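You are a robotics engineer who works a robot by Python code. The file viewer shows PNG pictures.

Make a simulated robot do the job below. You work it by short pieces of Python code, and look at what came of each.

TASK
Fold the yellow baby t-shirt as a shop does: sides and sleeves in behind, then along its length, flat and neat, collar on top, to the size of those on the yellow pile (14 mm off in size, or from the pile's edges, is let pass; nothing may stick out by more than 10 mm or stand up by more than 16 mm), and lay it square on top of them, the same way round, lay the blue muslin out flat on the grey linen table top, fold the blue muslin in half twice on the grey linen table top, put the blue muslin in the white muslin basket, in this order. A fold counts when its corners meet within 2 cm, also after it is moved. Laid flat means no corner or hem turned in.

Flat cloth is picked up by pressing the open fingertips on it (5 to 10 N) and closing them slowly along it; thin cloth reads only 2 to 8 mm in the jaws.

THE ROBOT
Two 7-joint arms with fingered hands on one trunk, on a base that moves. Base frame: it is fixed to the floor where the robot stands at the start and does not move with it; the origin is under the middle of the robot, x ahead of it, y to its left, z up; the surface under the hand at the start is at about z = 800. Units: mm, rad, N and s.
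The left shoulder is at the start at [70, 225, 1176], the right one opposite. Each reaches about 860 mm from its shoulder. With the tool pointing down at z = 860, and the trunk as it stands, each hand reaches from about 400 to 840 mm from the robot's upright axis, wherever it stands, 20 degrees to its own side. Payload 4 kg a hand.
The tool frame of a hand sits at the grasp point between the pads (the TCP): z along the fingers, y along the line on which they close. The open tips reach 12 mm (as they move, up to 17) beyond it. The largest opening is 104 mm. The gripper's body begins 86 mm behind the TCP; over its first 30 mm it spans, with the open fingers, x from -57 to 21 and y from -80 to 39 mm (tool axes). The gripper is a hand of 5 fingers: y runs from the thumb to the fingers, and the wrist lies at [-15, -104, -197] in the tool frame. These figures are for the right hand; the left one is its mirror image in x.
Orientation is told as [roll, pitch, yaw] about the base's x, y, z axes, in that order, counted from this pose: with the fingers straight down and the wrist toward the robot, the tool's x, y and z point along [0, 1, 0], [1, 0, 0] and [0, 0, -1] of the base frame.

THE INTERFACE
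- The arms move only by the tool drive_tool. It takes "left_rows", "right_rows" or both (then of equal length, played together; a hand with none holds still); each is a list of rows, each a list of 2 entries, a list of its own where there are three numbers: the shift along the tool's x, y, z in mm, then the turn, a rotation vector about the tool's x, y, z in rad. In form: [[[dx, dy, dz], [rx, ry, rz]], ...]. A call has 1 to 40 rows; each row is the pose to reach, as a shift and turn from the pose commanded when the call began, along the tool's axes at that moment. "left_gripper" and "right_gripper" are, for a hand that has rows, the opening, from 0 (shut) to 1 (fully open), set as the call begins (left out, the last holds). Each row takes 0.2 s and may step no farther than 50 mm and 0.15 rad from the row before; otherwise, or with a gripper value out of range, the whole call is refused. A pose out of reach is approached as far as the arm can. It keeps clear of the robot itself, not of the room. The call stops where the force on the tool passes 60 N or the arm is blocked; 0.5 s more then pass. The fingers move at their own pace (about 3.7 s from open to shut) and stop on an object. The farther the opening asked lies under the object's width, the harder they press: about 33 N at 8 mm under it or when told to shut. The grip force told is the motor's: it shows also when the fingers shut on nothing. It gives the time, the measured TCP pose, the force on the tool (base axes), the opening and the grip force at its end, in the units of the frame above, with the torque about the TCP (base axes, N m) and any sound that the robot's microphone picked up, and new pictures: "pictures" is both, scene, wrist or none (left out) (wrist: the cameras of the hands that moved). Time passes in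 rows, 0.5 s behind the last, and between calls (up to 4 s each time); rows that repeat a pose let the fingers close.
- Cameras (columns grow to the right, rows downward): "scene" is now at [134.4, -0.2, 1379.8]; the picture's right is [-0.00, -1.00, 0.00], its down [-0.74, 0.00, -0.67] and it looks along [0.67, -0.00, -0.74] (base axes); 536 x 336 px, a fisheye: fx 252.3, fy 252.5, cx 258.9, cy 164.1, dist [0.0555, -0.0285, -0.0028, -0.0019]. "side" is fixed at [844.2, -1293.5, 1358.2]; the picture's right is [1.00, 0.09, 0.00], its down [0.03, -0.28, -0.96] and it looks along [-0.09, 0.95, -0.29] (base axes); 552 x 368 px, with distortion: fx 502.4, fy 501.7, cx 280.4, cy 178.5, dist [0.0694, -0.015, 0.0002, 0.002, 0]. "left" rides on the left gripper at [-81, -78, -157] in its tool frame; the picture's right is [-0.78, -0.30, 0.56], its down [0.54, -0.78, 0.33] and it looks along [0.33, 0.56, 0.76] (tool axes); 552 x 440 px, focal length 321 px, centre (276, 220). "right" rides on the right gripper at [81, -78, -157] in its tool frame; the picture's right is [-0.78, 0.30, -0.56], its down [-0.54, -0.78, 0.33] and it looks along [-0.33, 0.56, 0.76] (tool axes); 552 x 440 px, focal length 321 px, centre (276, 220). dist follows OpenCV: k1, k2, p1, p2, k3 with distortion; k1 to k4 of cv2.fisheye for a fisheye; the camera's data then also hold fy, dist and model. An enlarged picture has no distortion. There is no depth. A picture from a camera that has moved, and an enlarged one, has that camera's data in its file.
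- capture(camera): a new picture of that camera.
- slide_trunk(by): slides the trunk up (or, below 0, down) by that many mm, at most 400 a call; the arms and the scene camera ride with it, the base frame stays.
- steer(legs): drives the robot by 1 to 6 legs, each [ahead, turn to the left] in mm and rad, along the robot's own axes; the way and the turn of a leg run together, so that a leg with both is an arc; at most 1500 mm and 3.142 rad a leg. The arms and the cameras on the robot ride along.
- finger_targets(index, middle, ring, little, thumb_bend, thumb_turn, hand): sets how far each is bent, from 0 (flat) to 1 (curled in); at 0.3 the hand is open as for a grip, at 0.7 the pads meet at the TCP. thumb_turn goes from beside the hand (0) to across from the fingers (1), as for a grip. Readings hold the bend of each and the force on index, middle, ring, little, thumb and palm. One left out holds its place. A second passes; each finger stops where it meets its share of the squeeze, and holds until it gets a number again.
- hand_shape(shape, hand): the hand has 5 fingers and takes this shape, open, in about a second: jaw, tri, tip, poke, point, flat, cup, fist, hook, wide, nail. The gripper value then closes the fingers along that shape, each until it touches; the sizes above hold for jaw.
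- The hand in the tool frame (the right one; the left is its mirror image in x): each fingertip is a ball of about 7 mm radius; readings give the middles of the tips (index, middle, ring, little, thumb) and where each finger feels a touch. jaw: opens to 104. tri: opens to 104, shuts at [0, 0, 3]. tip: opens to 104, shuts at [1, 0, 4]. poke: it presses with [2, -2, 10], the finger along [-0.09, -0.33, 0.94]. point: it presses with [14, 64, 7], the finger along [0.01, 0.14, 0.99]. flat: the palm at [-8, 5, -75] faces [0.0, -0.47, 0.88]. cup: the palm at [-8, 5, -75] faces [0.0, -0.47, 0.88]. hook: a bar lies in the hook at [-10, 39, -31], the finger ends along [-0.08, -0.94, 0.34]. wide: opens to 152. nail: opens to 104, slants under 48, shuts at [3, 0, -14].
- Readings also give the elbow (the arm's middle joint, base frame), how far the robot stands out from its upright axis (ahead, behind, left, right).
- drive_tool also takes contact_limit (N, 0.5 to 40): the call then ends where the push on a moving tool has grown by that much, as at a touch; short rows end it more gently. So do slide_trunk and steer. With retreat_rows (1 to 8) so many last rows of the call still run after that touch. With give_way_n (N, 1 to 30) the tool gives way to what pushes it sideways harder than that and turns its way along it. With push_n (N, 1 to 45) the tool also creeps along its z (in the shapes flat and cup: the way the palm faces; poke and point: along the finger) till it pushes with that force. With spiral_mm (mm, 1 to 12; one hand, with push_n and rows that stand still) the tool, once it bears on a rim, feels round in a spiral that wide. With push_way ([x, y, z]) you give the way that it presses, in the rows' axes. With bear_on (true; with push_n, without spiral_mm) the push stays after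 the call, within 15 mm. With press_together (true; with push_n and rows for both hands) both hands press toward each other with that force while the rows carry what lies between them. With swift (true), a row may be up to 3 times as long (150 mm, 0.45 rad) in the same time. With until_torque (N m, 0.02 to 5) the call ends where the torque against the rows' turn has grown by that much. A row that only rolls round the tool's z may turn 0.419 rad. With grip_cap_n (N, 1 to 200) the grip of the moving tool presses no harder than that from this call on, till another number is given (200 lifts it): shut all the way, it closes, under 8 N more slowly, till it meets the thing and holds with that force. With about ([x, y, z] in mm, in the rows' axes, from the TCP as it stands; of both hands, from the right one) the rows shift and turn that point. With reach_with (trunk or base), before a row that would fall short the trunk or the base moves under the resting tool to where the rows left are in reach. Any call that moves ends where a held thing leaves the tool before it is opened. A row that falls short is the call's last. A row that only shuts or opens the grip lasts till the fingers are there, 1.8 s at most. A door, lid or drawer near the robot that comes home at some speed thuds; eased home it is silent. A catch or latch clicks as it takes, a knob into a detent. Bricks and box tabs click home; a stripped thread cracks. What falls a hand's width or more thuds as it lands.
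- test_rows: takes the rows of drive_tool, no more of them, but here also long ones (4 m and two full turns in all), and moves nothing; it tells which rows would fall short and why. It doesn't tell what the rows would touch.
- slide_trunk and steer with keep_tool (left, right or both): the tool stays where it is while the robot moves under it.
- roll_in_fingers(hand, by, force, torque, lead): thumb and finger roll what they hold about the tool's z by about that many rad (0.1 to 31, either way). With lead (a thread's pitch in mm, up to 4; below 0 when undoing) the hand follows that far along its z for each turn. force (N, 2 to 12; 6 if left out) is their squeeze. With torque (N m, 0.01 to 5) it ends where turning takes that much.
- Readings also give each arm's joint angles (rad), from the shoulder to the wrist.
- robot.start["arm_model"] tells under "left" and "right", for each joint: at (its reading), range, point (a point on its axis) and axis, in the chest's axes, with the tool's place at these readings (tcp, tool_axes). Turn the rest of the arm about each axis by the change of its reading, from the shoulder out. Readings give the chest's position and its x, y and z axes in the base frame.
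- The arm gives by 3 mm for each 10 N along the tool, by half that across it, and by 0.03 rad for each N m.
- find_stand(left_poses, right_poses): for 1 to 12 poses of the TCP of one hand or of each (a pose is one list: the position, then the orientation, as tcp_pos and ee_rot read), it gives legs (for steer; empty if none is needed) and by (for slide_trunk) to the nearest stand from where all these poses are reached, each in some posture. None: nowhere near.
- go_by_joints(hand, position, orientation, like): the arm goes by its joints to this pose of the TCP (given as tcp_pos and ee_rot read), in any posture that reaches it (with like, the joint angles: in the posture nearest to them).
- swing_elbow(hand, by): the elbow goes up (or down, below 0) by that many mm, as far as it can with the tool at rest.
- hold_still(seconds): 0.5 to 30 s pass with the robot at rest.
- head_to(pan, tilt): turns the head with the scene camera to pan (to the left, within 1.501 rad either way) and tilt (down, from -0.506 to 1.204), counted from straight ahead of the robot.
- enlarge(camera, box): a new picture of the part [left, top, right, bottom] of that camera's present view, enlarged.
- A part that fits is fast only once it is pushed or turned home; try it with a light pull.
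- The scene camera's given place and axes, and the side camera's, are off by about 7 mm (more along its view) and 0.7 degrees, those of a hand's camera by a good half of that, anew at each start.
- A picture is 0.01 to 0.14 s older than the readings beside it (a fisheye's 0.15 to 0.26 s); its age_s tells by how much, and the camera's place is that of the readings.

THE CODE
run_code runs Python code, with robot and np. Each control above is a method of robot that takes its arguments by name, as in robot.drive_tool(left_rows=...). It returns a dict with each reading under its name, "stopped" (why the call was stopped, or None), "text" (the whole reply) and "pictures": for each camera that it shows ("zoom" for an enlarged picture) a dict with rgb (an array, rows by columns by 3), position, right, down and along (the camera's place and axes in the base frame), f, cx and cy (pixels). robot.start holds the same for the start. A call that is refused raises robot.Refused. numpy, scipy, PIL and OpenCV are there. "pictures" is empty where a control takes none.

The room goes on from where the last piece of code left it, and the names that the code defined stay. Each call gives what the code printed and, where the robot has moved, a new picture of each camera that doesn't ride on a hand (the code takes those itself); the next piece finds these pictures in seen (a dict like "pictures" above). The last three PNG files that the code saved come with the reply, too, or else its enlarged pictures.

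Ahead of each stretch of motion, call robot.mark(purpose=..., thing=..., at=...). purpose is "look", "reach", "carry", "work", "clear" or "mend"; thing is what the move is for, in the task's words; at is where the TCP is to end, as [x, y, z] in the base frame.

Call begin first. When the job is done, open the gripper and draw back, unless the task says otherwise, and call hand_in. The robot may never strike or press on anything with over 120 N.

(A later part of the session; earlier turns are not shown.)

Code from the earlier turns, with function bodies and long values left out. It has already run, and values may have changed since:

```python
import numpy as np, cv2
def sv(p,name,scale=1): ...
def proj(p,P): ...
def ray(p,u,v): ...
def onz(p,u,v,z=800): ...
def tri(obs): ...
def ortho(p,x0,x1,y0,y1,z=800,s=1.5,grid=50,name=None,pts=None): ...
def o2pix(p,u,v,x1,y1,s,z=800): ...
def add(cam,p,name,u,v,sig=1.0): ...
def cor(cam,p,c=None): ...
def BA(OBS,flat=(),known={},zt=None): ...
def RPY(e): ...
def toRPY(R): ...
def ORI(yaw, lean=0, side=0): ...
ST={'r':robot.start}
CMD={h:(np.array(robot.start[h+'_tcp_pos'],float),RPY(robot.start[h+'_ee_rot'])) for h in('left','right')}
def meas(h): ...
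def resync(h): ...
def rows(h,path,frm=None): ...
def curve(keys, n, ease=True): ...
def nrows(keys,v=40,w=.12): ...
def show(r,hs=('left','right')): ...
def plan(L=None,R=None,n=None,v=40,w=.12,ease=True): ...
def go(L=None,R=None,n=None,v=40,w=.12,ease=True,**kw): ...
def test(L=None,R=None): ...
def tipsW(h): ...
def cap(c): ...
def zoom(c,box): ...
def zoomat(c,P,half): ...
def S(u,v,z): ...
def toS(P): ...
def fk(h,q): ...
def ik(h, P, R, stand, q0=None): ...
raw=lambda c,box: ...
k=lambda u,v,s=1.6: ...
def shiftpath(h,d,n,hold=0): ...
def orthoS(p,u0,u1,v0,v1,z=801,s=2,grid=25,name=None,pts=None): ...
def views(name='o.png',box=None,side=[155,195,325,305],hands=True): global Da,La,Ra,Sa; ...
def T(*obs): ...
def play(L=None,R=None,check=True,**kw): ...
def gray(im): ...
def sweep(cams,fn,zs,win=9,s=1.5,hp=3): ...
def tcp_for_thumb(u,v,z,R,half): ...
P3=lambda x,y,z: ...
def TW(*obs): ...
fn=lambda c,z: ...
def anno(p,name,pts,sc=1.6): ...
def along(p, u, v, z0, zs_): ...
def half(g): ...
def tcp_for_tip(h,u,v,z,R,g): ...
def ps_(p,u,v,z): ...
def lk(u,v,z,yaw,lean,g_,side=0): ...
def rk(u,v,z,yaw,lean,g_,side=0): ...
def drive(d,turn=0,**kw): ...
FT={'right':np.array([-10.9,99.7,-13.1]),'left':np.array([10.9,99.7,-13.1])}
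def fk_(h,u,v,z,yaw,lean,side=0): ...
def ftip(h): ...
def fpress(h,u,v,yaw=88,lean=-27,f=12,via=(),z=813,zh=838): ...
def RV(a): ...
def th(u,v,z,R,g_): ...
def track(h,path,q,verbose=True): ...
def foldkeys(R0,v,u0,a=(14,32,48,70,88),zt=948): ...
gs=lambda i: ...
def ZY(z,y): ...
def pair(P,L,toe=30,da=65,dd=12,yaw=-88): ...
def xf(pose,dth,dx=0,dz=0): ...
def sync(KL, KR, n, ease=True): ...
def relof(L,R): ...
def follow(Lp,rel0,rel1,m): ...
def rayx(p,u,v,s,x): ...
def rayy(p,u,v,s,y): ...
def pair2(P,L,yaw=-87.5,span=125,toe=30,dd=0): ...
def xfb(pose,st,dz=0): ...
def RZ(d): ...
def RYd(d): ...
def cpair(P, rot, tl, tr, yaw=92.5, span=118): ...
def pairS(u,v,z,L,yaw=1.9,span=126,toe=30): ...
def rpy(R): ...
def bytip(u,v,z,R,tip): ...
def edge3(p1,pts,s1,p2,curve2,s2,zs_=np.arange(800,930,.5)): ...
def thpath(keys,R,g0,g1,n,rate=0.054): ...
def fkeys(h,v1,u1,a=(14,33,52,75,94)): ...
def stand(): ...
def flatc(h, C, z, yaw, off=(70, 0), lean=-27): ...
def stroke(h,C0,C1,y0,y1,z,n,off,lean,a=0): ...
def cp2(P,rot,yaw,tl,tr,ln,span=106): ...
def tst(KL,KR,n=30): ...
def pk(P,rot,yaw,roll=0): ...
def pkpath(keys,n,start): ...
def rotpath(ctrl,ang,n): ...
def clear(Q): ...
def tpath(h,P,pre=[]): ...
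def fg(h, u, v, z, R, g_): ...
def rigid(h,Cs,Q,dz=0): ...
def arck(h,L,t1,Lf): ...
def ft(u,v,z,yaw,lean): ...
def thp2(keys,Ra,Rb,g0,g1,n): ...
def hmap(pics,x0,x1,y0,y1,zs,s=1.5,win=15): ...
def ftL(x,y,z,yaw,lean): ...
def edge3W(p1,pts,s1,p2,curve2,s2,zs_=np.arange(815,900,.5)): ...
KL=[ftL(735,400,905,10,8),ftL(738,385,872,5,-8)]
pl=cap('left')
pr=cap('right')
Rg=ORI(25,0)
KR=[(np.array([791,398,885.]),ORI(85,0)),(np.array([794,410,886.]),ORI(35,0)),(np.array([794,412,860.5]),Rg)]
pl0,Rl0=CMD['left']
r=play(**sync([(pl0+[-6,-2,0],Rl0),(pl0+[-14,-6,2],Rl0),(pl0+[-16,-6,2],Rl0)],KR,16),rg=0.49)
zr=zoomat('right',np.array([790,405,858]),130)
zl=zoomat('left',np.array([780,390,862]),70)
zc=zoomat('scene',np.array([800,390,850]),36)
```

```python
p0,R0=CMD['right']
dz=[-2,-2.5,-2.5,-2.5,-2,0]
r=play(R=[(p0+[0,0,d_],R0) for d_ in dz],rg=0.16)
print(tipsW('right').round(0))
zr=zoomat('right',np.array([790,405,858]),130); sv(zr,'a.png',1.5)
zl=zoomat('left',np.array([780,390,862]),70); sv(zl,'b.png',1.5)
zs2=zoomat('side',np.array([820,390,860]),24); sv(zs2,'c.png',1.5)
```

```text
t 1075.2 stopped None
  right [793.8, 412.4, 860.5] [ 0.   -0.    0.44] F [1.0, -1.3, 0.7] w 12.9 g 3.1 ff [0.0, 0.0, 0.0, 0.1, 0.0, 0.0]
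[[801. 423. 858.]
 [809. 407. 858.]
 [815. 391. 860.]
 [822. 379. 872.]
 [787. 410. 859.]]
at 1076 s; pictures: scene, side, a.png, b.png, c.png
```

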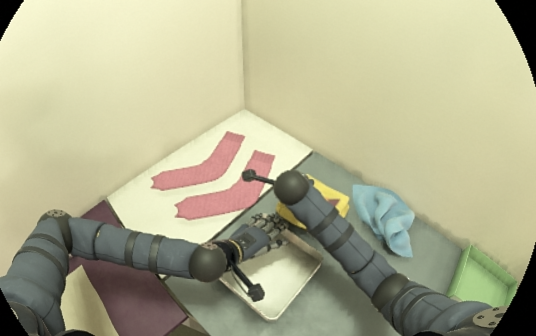

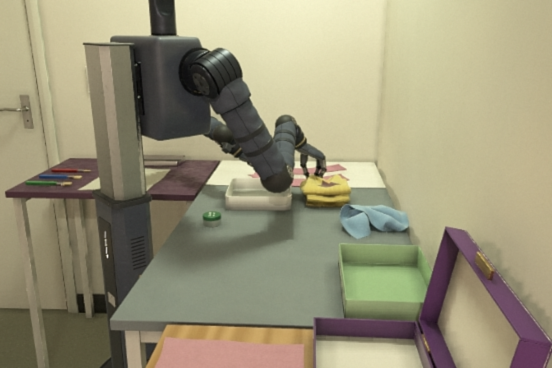

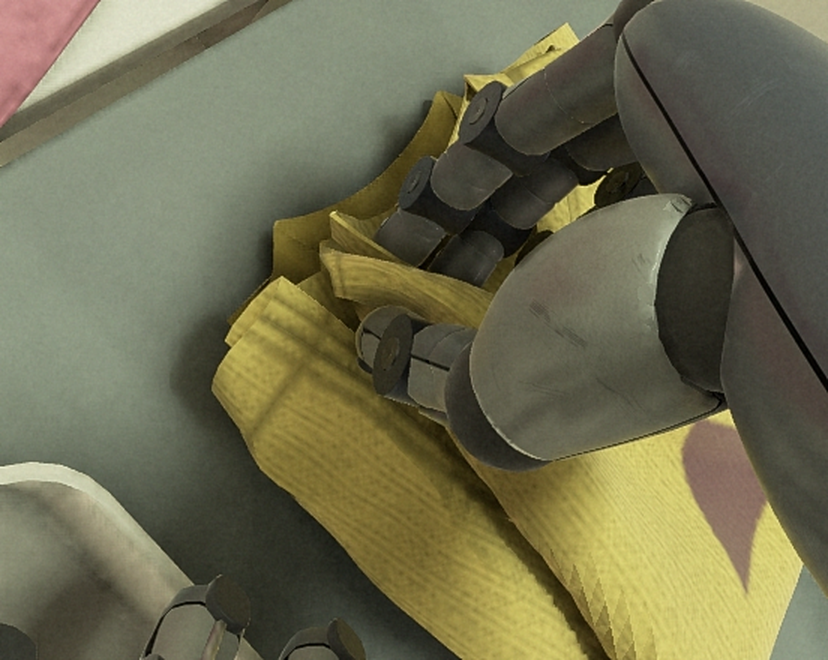

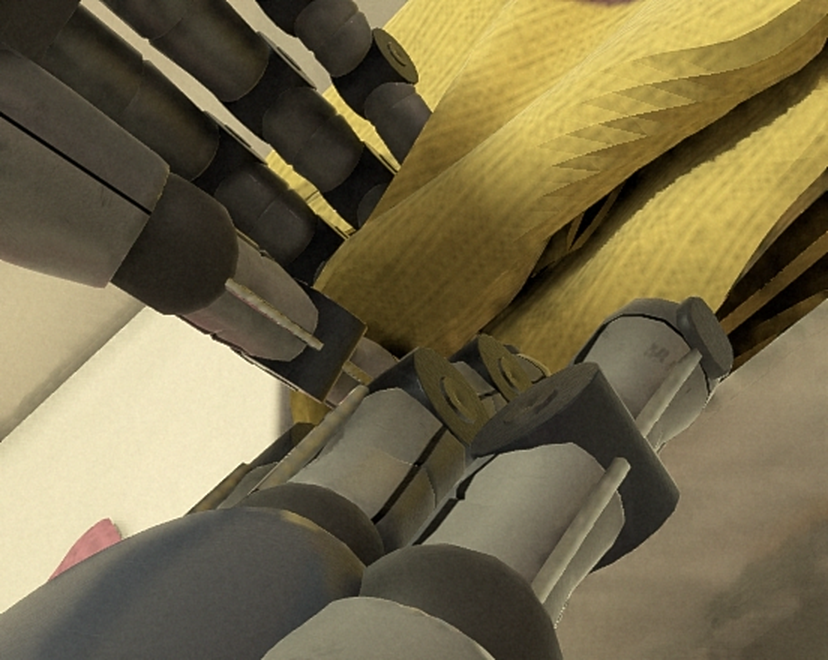

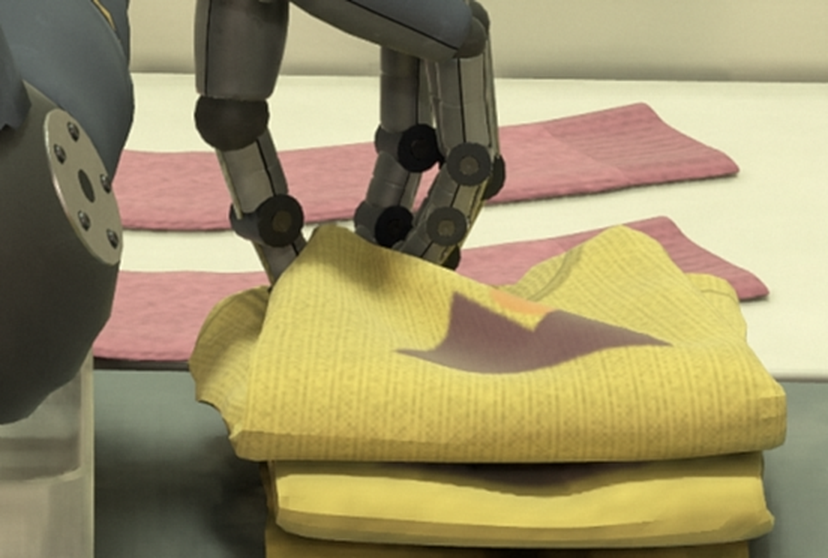

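```python
r=play(R=shiftpath('right',[1,0,8],2),rg=0.12)
r=play(R=shiftpath('right',[0,0,0.5],1,2),rg=0,grip_cap_n=12)
if r['right_grasp_force']>8:
    r=go(R=[(np.array([803,408,890.]),ORI(20,0)),(np.array([808,398,912.]),ORI(15,0))],n=7)
pr=cap('right'); sv(pr,'a.png',1.5)
zl=zoomat('left',np.array([790,385,872]),90); sv(zl,'b.png',1.5)
zs2=zoomat('side',np.array([835,380,870]),32); sv(zs2,'c.png',1.5)
```

```text
t 1076.7 stopped None
  right [794.5, 411.7, 868.8] [ 0.   -0.    0.44] F [2.4, -1.4, 0.8] w 12.6 g 0.1 ff [0.0, 0.1, 0.0, 0.0, 0.0, 0.0]
t 1078.2 stopped None
  right [794.6, 411.7, 868.7] [ 0.   -0.    0.44] F [2.5, -1.4, 0.7] w 0.0 g 12.0 ff [0.1, 0.0, 0.0, 0.0, 0.1, 0.1]
t 1080.0 stopped None
  right [807.4, 399.0, 912.2] [ 0.   -0.    0.26] F [1.2, 0.1, -0.9] w 0.0 g 11.9 ff [0.1, 0.0, 0.0, 0.0, 0.1, 0.1]
at 1080 s; pictures: scene, side, a.png, b.png, c.png
```

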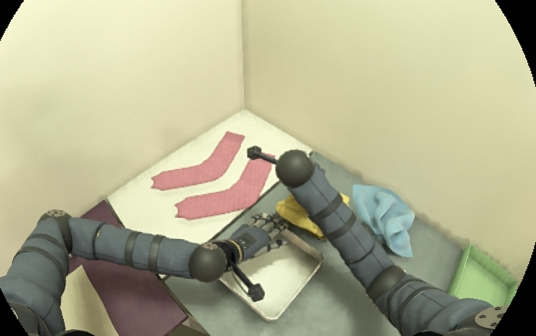

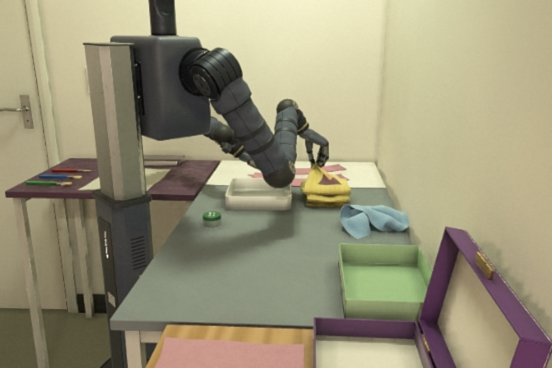

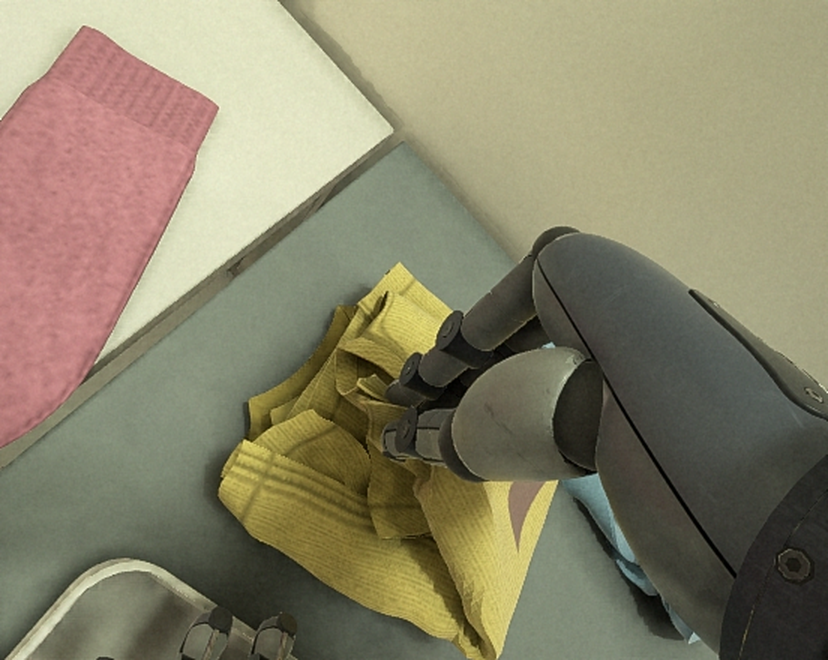

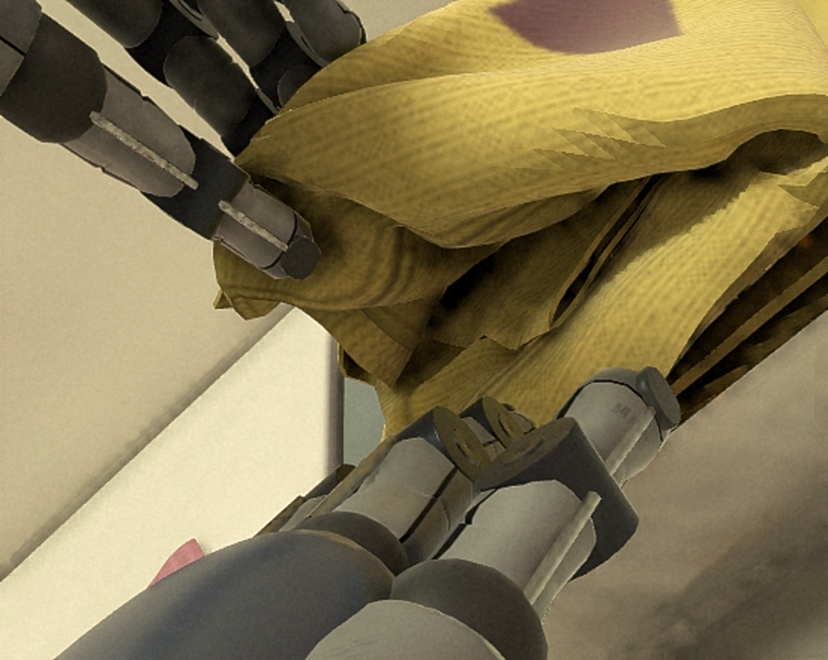

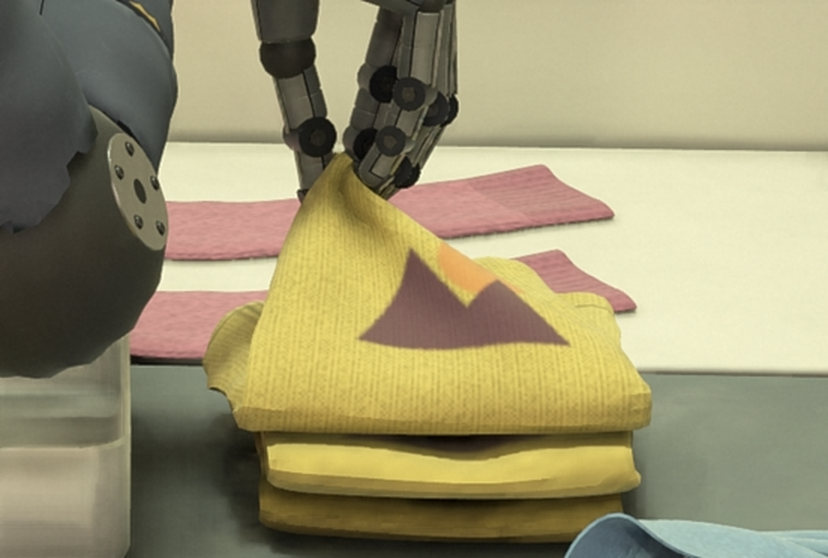

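```python
print(FT, CMD)
show(ST['r'])
print(tipsW('left').round(0)); print(tipsW('right').round(0))
pS=zoomat('scene',[820,360,850],60); sv(pS,'a.png')
pL=cap('left'); sv(pL,'b.png',1.6)
pR=cap('right'); sv(pR,'c.png',1.6)
print(pS['rgb'].shape, pL['position'], pR['position'], pS['position'])
```

```text
{'right': array([-10.2, 105.5, -20.5]), 'left': array([ 10.2, 105.5, -20.5])} {'left': (array([621.65545156, 359.98202722, 839.01674244]), array([[-8.71557427e-02,  9.86499800e-01,  1.38643505e-01],
       [ 9.96194698e-01,  8.63075491e-02,  1.21297350e-02],
       [ 1.38777878e-17,  1.39173101e-01, -9.90268069e-01]])), 'right': (array([808., 398., 912.]), array([[-0.25881905,  0.96592583,  0.        ],
       [ 0.96592583,  0.25881905,  0.        ],
       [ 0.        ,  0.        , -1.        ]]))}
t 1080.0 stopped None
  left [622.1, 360.9, 839.1] [ 0.   -0.14  0.08] F [1.5, 0.4, 0.6] w 95.9 g 0.0 ff [0.1, 0.1, 0.0, 0.0, 0.0, 0.0]
  right [807.4, 399.0, 912.2] [ 0.   -0.    0.26] F [1.2, 0.1, -0.9] w 0.0 g 11.9 ff [0.1, 0.0, 0.0, 0.0, 0.1, 0.1]
[[714. 357. 877.]
 [723. 380. 874.]
 [714. 401. 877.]
 [687. 421. 886.]
 [675. 323. 894.]]
[[811. 405. 908.]
 [817. 389. 906.]
 [815. 372. 912.]
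 [821. 358. 924.]
 [798. 396. 908.]]
(536, 536, 3) [524.60602371 265.76816483 989.2579201 ] [ 710.12670639  454.74639663 1069.79558188] [ 442.12535124  186.46293999 1462.68400433]
at 1080 s; pictures: a.png, b.png, c.png
```

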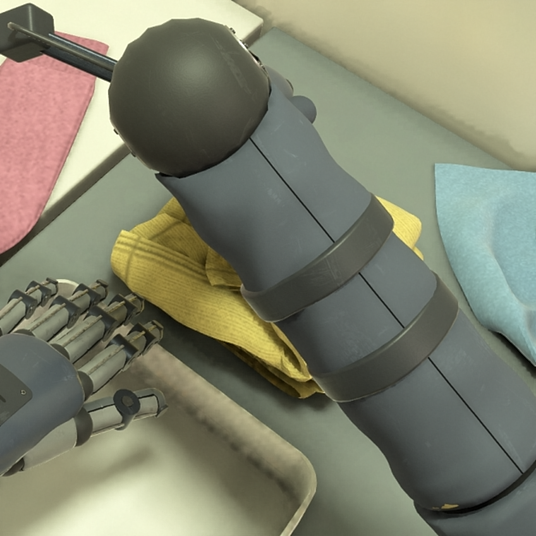

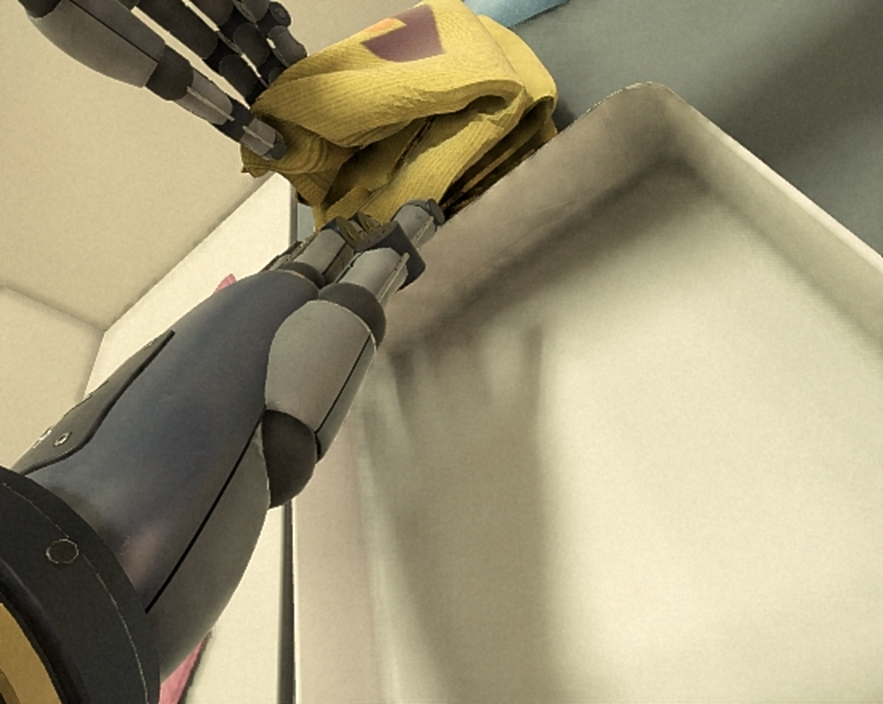

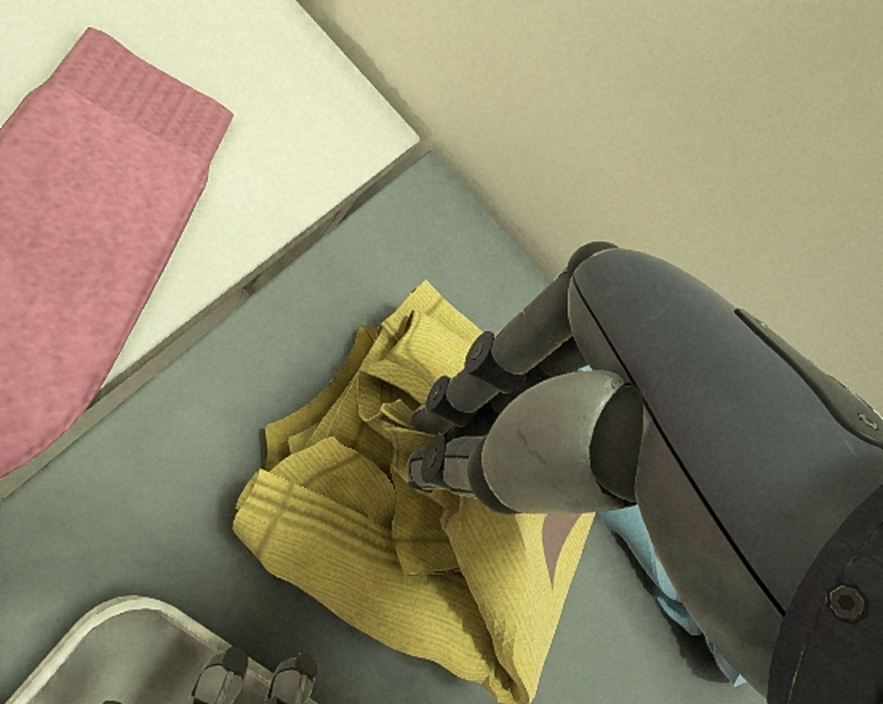

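```python
zR=zoomat('right',[790,380,850],105); sv(zR,'a.png',1.6)
zL=zoomat('left',[790,370,865],95); sv(zL,'b.png',1.6)
ortho(zR,730,930,270,470,850,4,20,'c.png')
```

```text
at 1080 s; pictures: a.png, b.png, c.png
```

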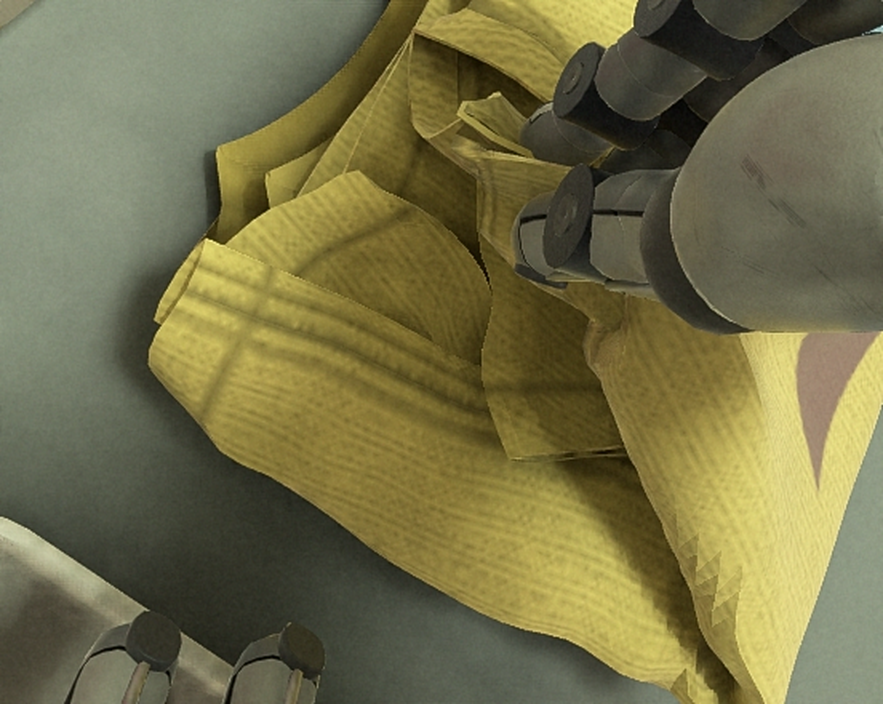

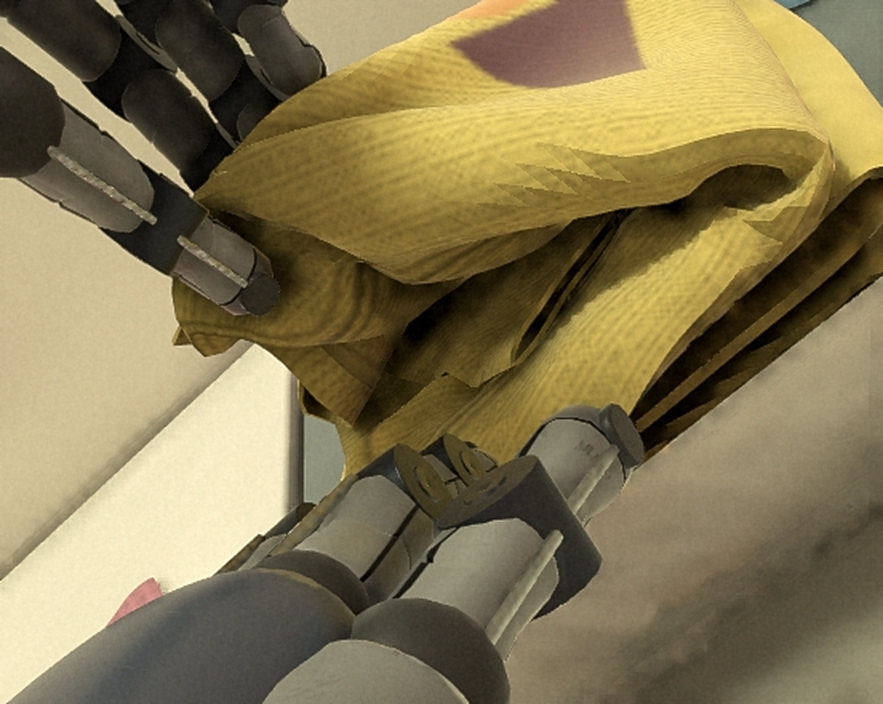

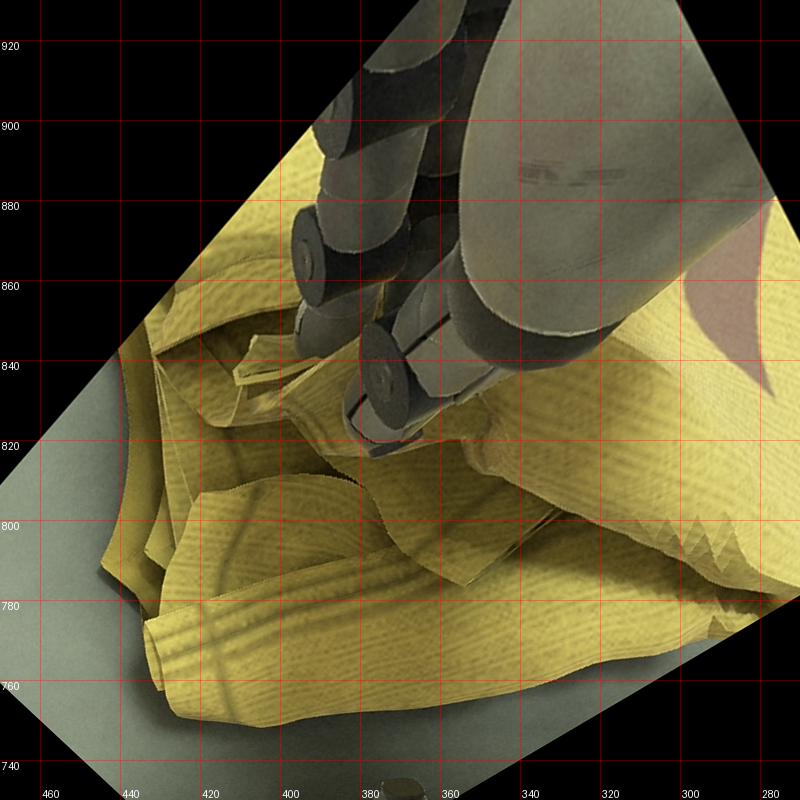

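```python
tg=ftL(773,392,855,3,-8)
robot.mark(purpose='mend',thing='yellow baby t-shirt',at=tg[0].round().tolist())
r=play(L=curve([CMD['left'],ftL(760,390,868,3,-8),tg],7)); show(r)
print(tipsW('left').round(0))
zR=zoomat('right',[790,380,850],105); sv(zR,'a.png',1.6)
zL=zoomat('left',[790,370,865],95); sv(zL,'b.png',1.6)
ortho(zR,730,930,270,470,850,4,20,'c.png')
```

```text
t 1082.1 stopped None
  left [672.9, 377.2, 820.1] [ 0.   -0.14  0.05] F [-0.8, -0.1, 1.1] w 95.9 g 0.2 ff [0.0, 0.0, 0.0, 0.0, 0.0, 0.1]
t 1082.1 stopped None
  left [672.9, 377.2, 820.1] [ 0.   -0.14  0.05] F [-0.8, -0.1, 1.1] w 95.9 g 0.2 ff [0.0, 0.0, 0.0, 0.0, 0.0, 0.1]
  right [807.5, 398.9, 912.0] [ 0.   -0.    0.26] F [0.9, 0.2, -0.9] w 0.0 g 12.0 ff [0.0, 0.0, 0.1, 0.1, 0.0, 0.0]
[[765. 371. 858.]
 [774. 393. 855.]
 [766. 414. 858.]
 [740. 435. 867.]
 [724. 337. 875.]]
at 1082 s; pictures: scene, side, a.png, b.png, c.png
```

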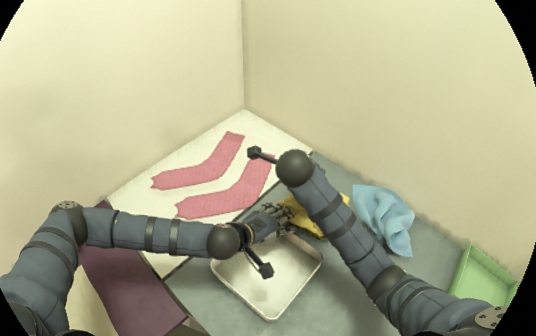

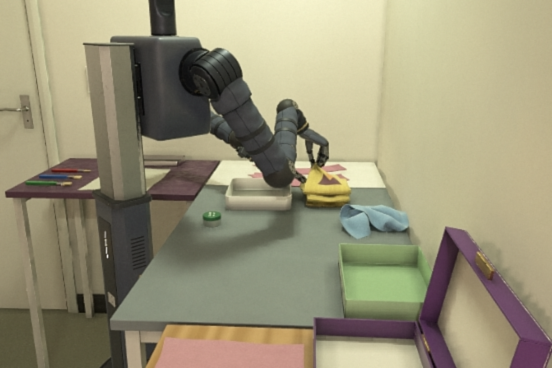

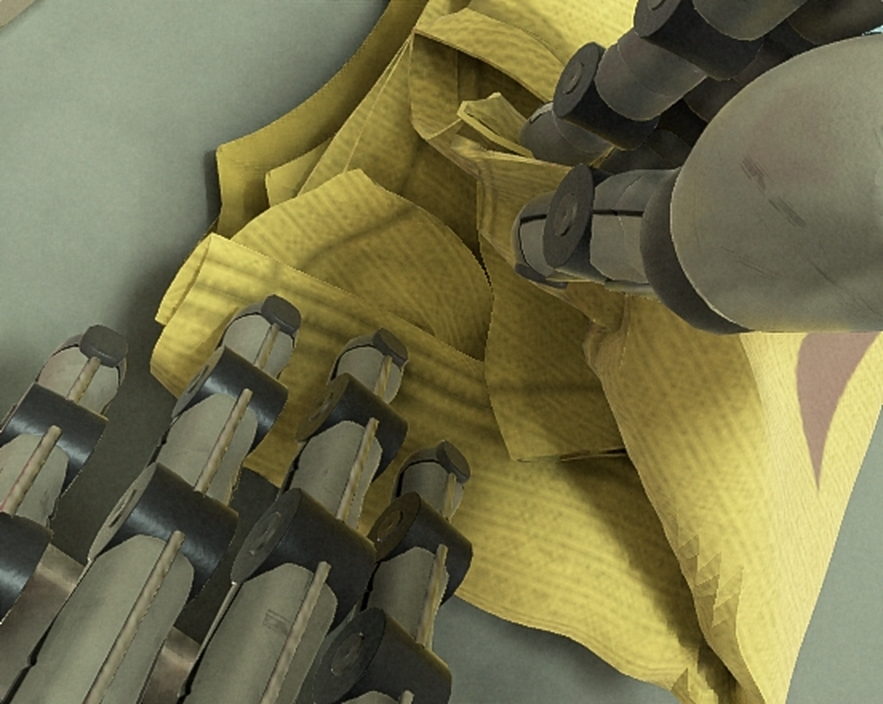

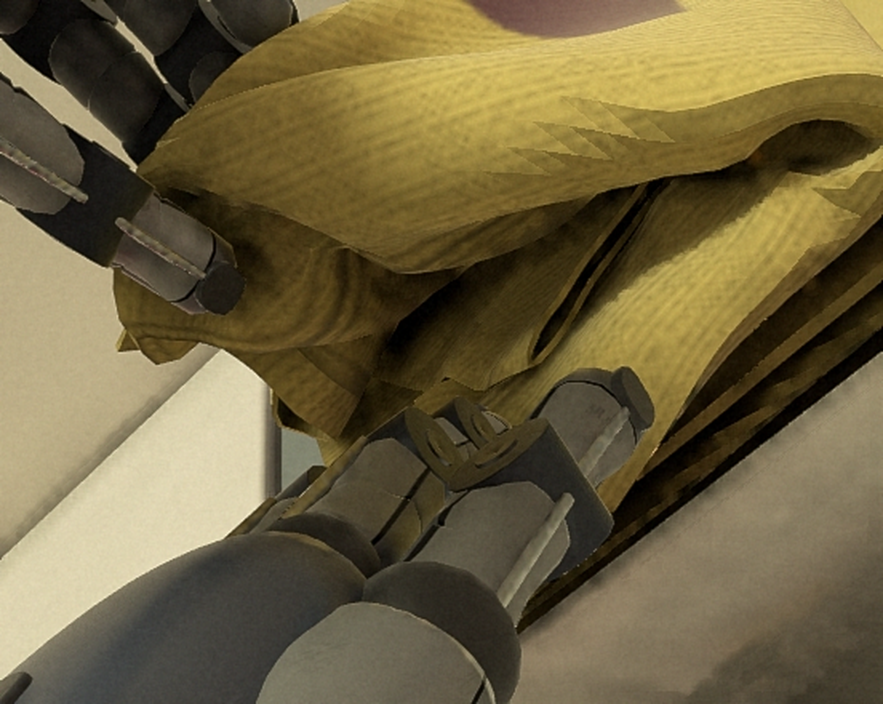

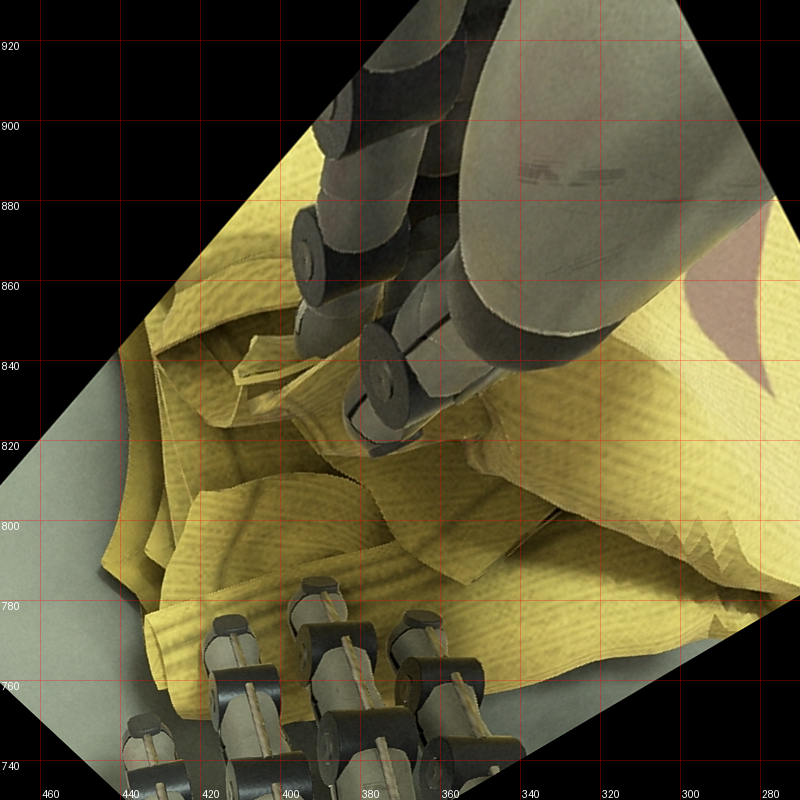

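```python
tg=ftL(793,392,851.5,3,-8)
robot.mark(purpose='mend',thing='yellow baby t-shirt',at=tg[0].round().tolist())
r=play(L=[ftL(773,392,852,3,-8)]+[ftL(x,392,851.5,3,-8) for x in (775,779,784,789,793)]); show(r,['left'])
print(tipsW('left').round(0))
zR=zoomat('right',[790,380,850],105); sv(zR,'a.png',1.6)
zL=zoomat('left',[790,370,865],95); sv(zL,'b.png',1.6)
ortho(zR,730,930,270,470,850,4,20,'c.png')
```

```text
t 1084.0 stopped None
  left [692.7, 377.3, 817.1] [ 0.   -0.14  0.05] F [-1.4, 0.8, 1.2] w 95.9 g 0.0 ff [0.1, 0.0, 0.0, 0.0, 0.0, 0.0]
t 1084.0 stopped None
  left [692.7, 377.3, 817.1] [ 0.   -0.14  0.05] F [-1.4, 0.8, 1.2] w 95.9 g 0.0 ff [0.1, 0.0, 0.0, 0.0, 0.0, 0.0]
[[785. 371. 855.]
 [795. 394. 852.]
 [785. 415. 855.]
 [760. 435. 864.]
 [744. 339. 872.]]
at 1084 s; pictures: scene, side, a.png, b.png, c.png
```

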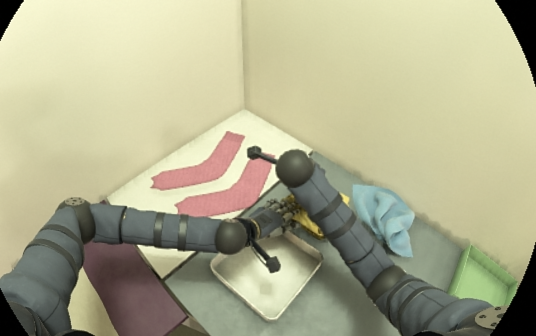

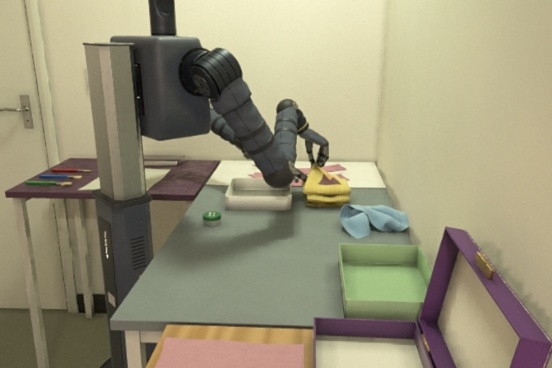

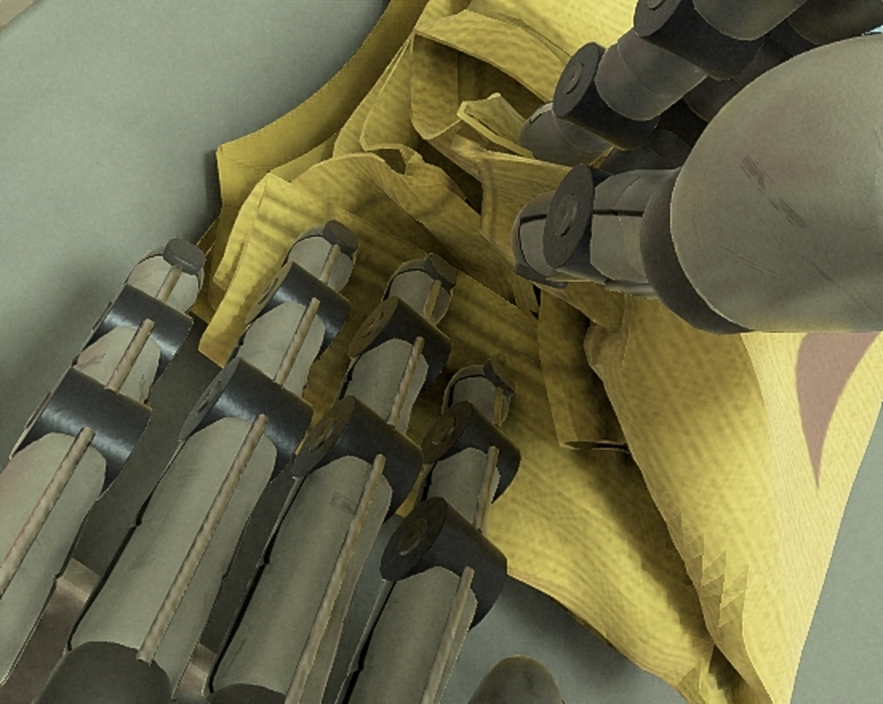

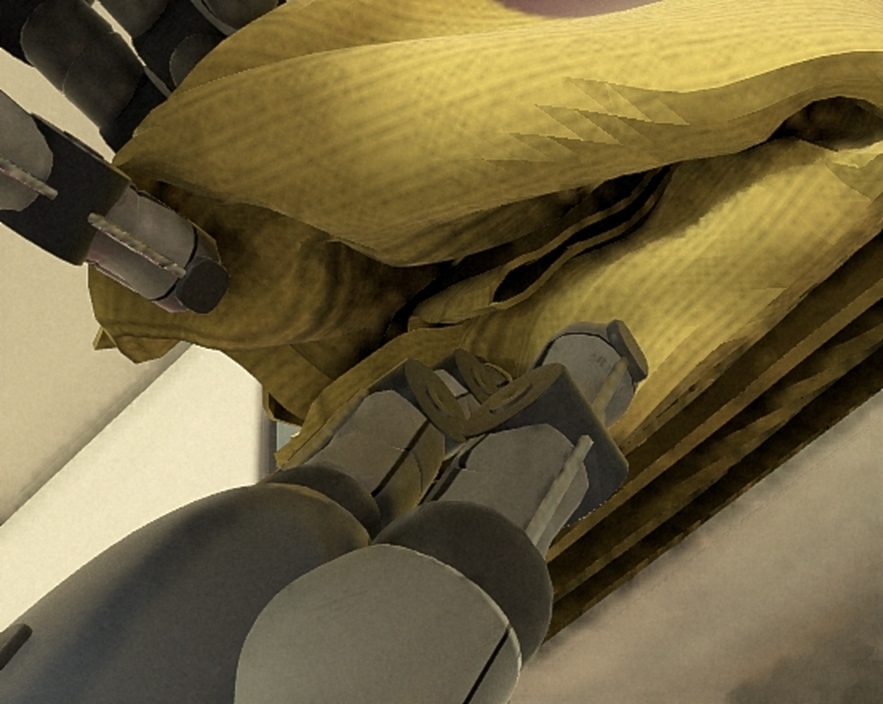

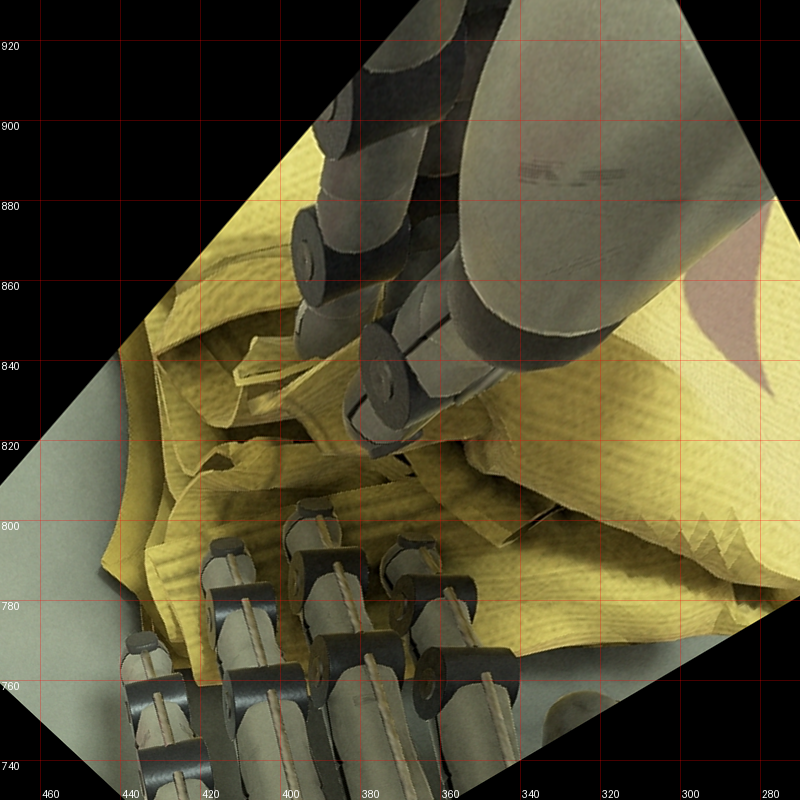

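```python
tg=ftL(810,392,852,3,-8)
robot.mark(purpose='mend',thing='yellow baby t-shirt',at=tg[0].round().tolist())
r=play(L=[ftL(x,392,z,3,-8) for x,z in ((796,851.5),(800,851.5),(804,851.7),(808,852),(810,852))]); show(r,['left'])
print(tipsW('left').round(0))
zR=zoomat('right',[790,380,850],105); sv(zR,'a.png',1.6)
zL=zoomat('left',[790,370,865],95); sv(zL,'b.png',1.6)
ortho(zR,730,930,270,470,850,4,20,'c.png')
```

```text
t 1085.7 stopped None
  left [709.4, 377.0, 817.3] [ 0.   -0.14  0.05] F [-1.7, 0.1, 0.7] w 95.9 g 0.1 ff [0.0, 0.0, 0.0, 0.0, 0.0, 0.0]
t 1085.7 stopped None
  left [709.4, 377.0, 817.3] [ 0.   -0.14  0.05] F [-1.7, 0.1, 0.7] w 95.9 g 0.1 ff [0.0, 0.0, 0.0, 0.0, 0.0, 0.0]
[[801. 371. 855.]
 [811. 393. 851.]
 [802. 414. 855.]
 [776. 435. 864.]
 [759. 339. 871.]]
at 1086 s; pictures: scene, side, a.png, b.png, c.png
```

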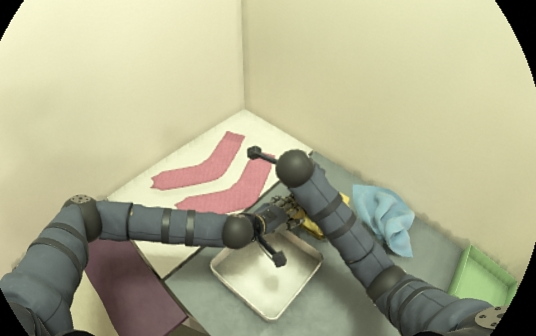

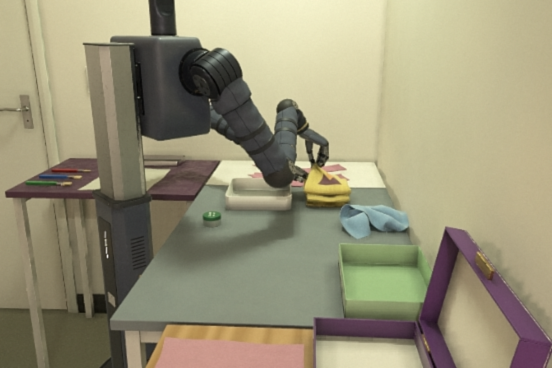

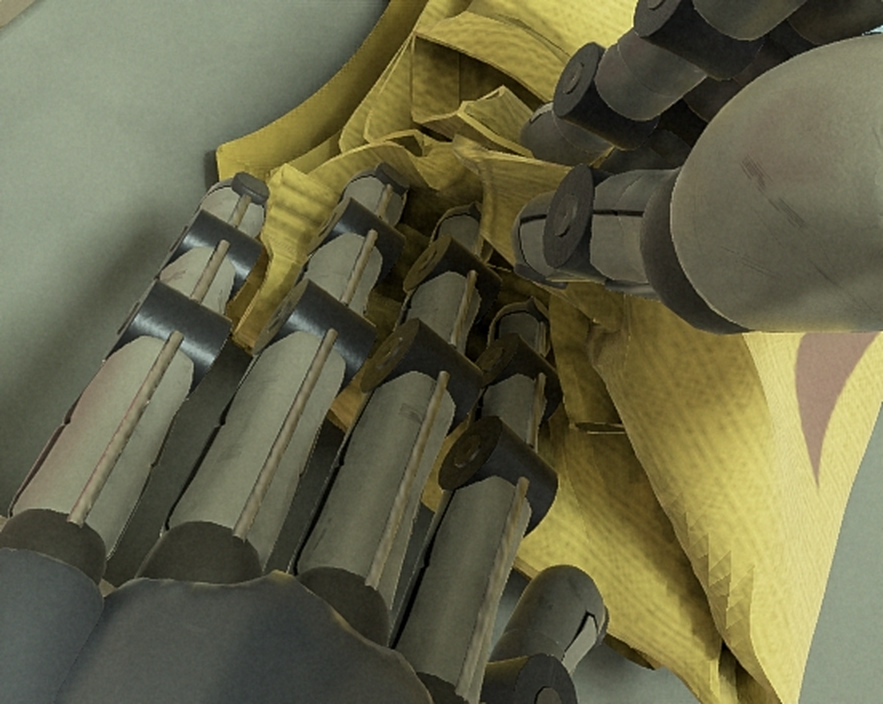

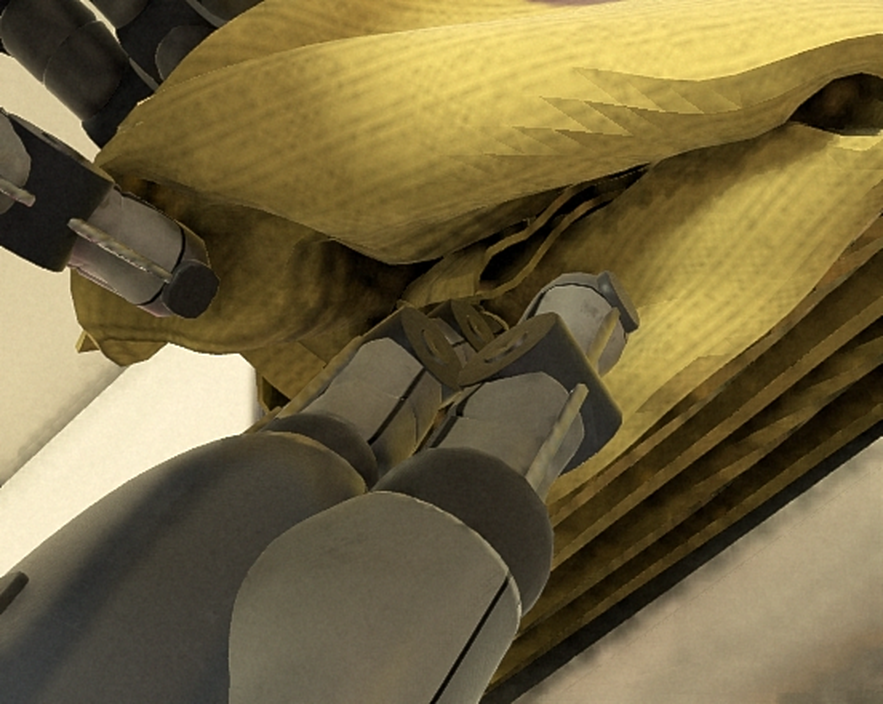

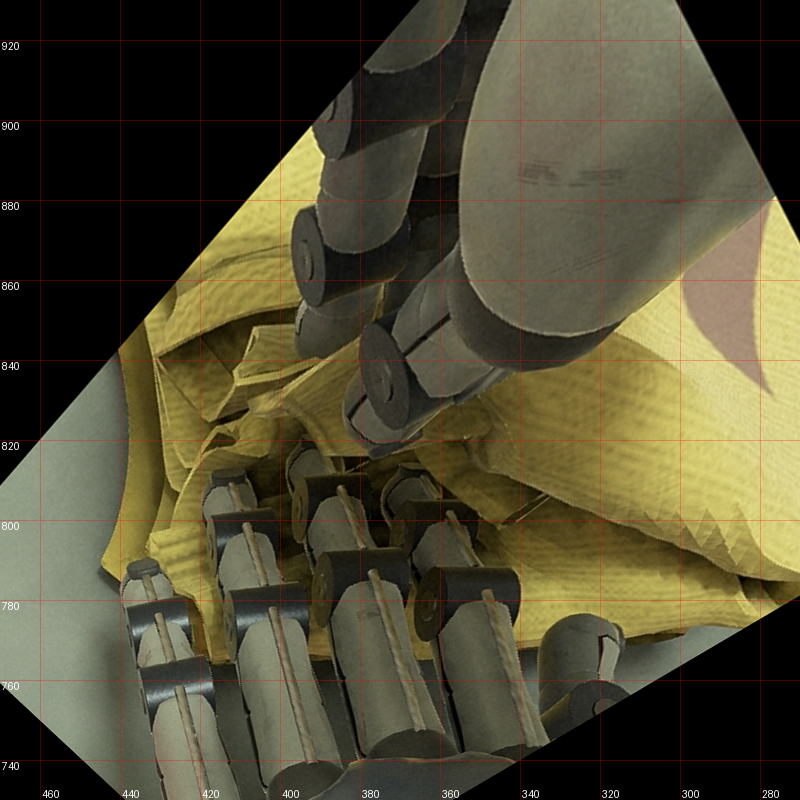

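```python
tg=ftL(765,392,869,3,-8)
robot.mark(purpose='mend',thing='yellow baby t-shirt',at=tg[0].round().tolist())
r=play(L=curve([CMD['left'],ftL(808,392,860,3,-8),ftL(797,392,868,3,-8),tg],6)); show(r,['left'])
print(tipsW('left').round(0))
zR=zoomat('right',[790,380,850],105); sv(zR,'a.png',1.6)
zL=zoomat('left',[790,370,865],95); sv(zL,'b.png',1.6)
ortho(zR,730,930,270,470,850,4,20,'c.png')
```

```text
t 1087.3 stopped None
  left [664.4, 377.3, 834.1] [ 0.   -0.14  0.05] F [0.2, 0.0, 1.5] w 95.9 g 0.0 ff [0.0, 0.0, 0.1, 0.1, 0.1, 0.0]
t 1087.3 stopped None
  left [664.4, 377.3, 834.1] [ 0.   -0.14  0.05] F [0.2, 0.0, 1.5] w 95.9 g 0.0 ff [0.0, 0.0, 0.1, 0.1, 0.1, 0.0]
[[756. 371. 872.]
 [765. 393. 868.]
 [757. 415. 872.]
 [731. 435. 881.]
 [714. 339. 888.]]
at 1088 s; pictures: scene, side, a.png, b.png, c.png
```

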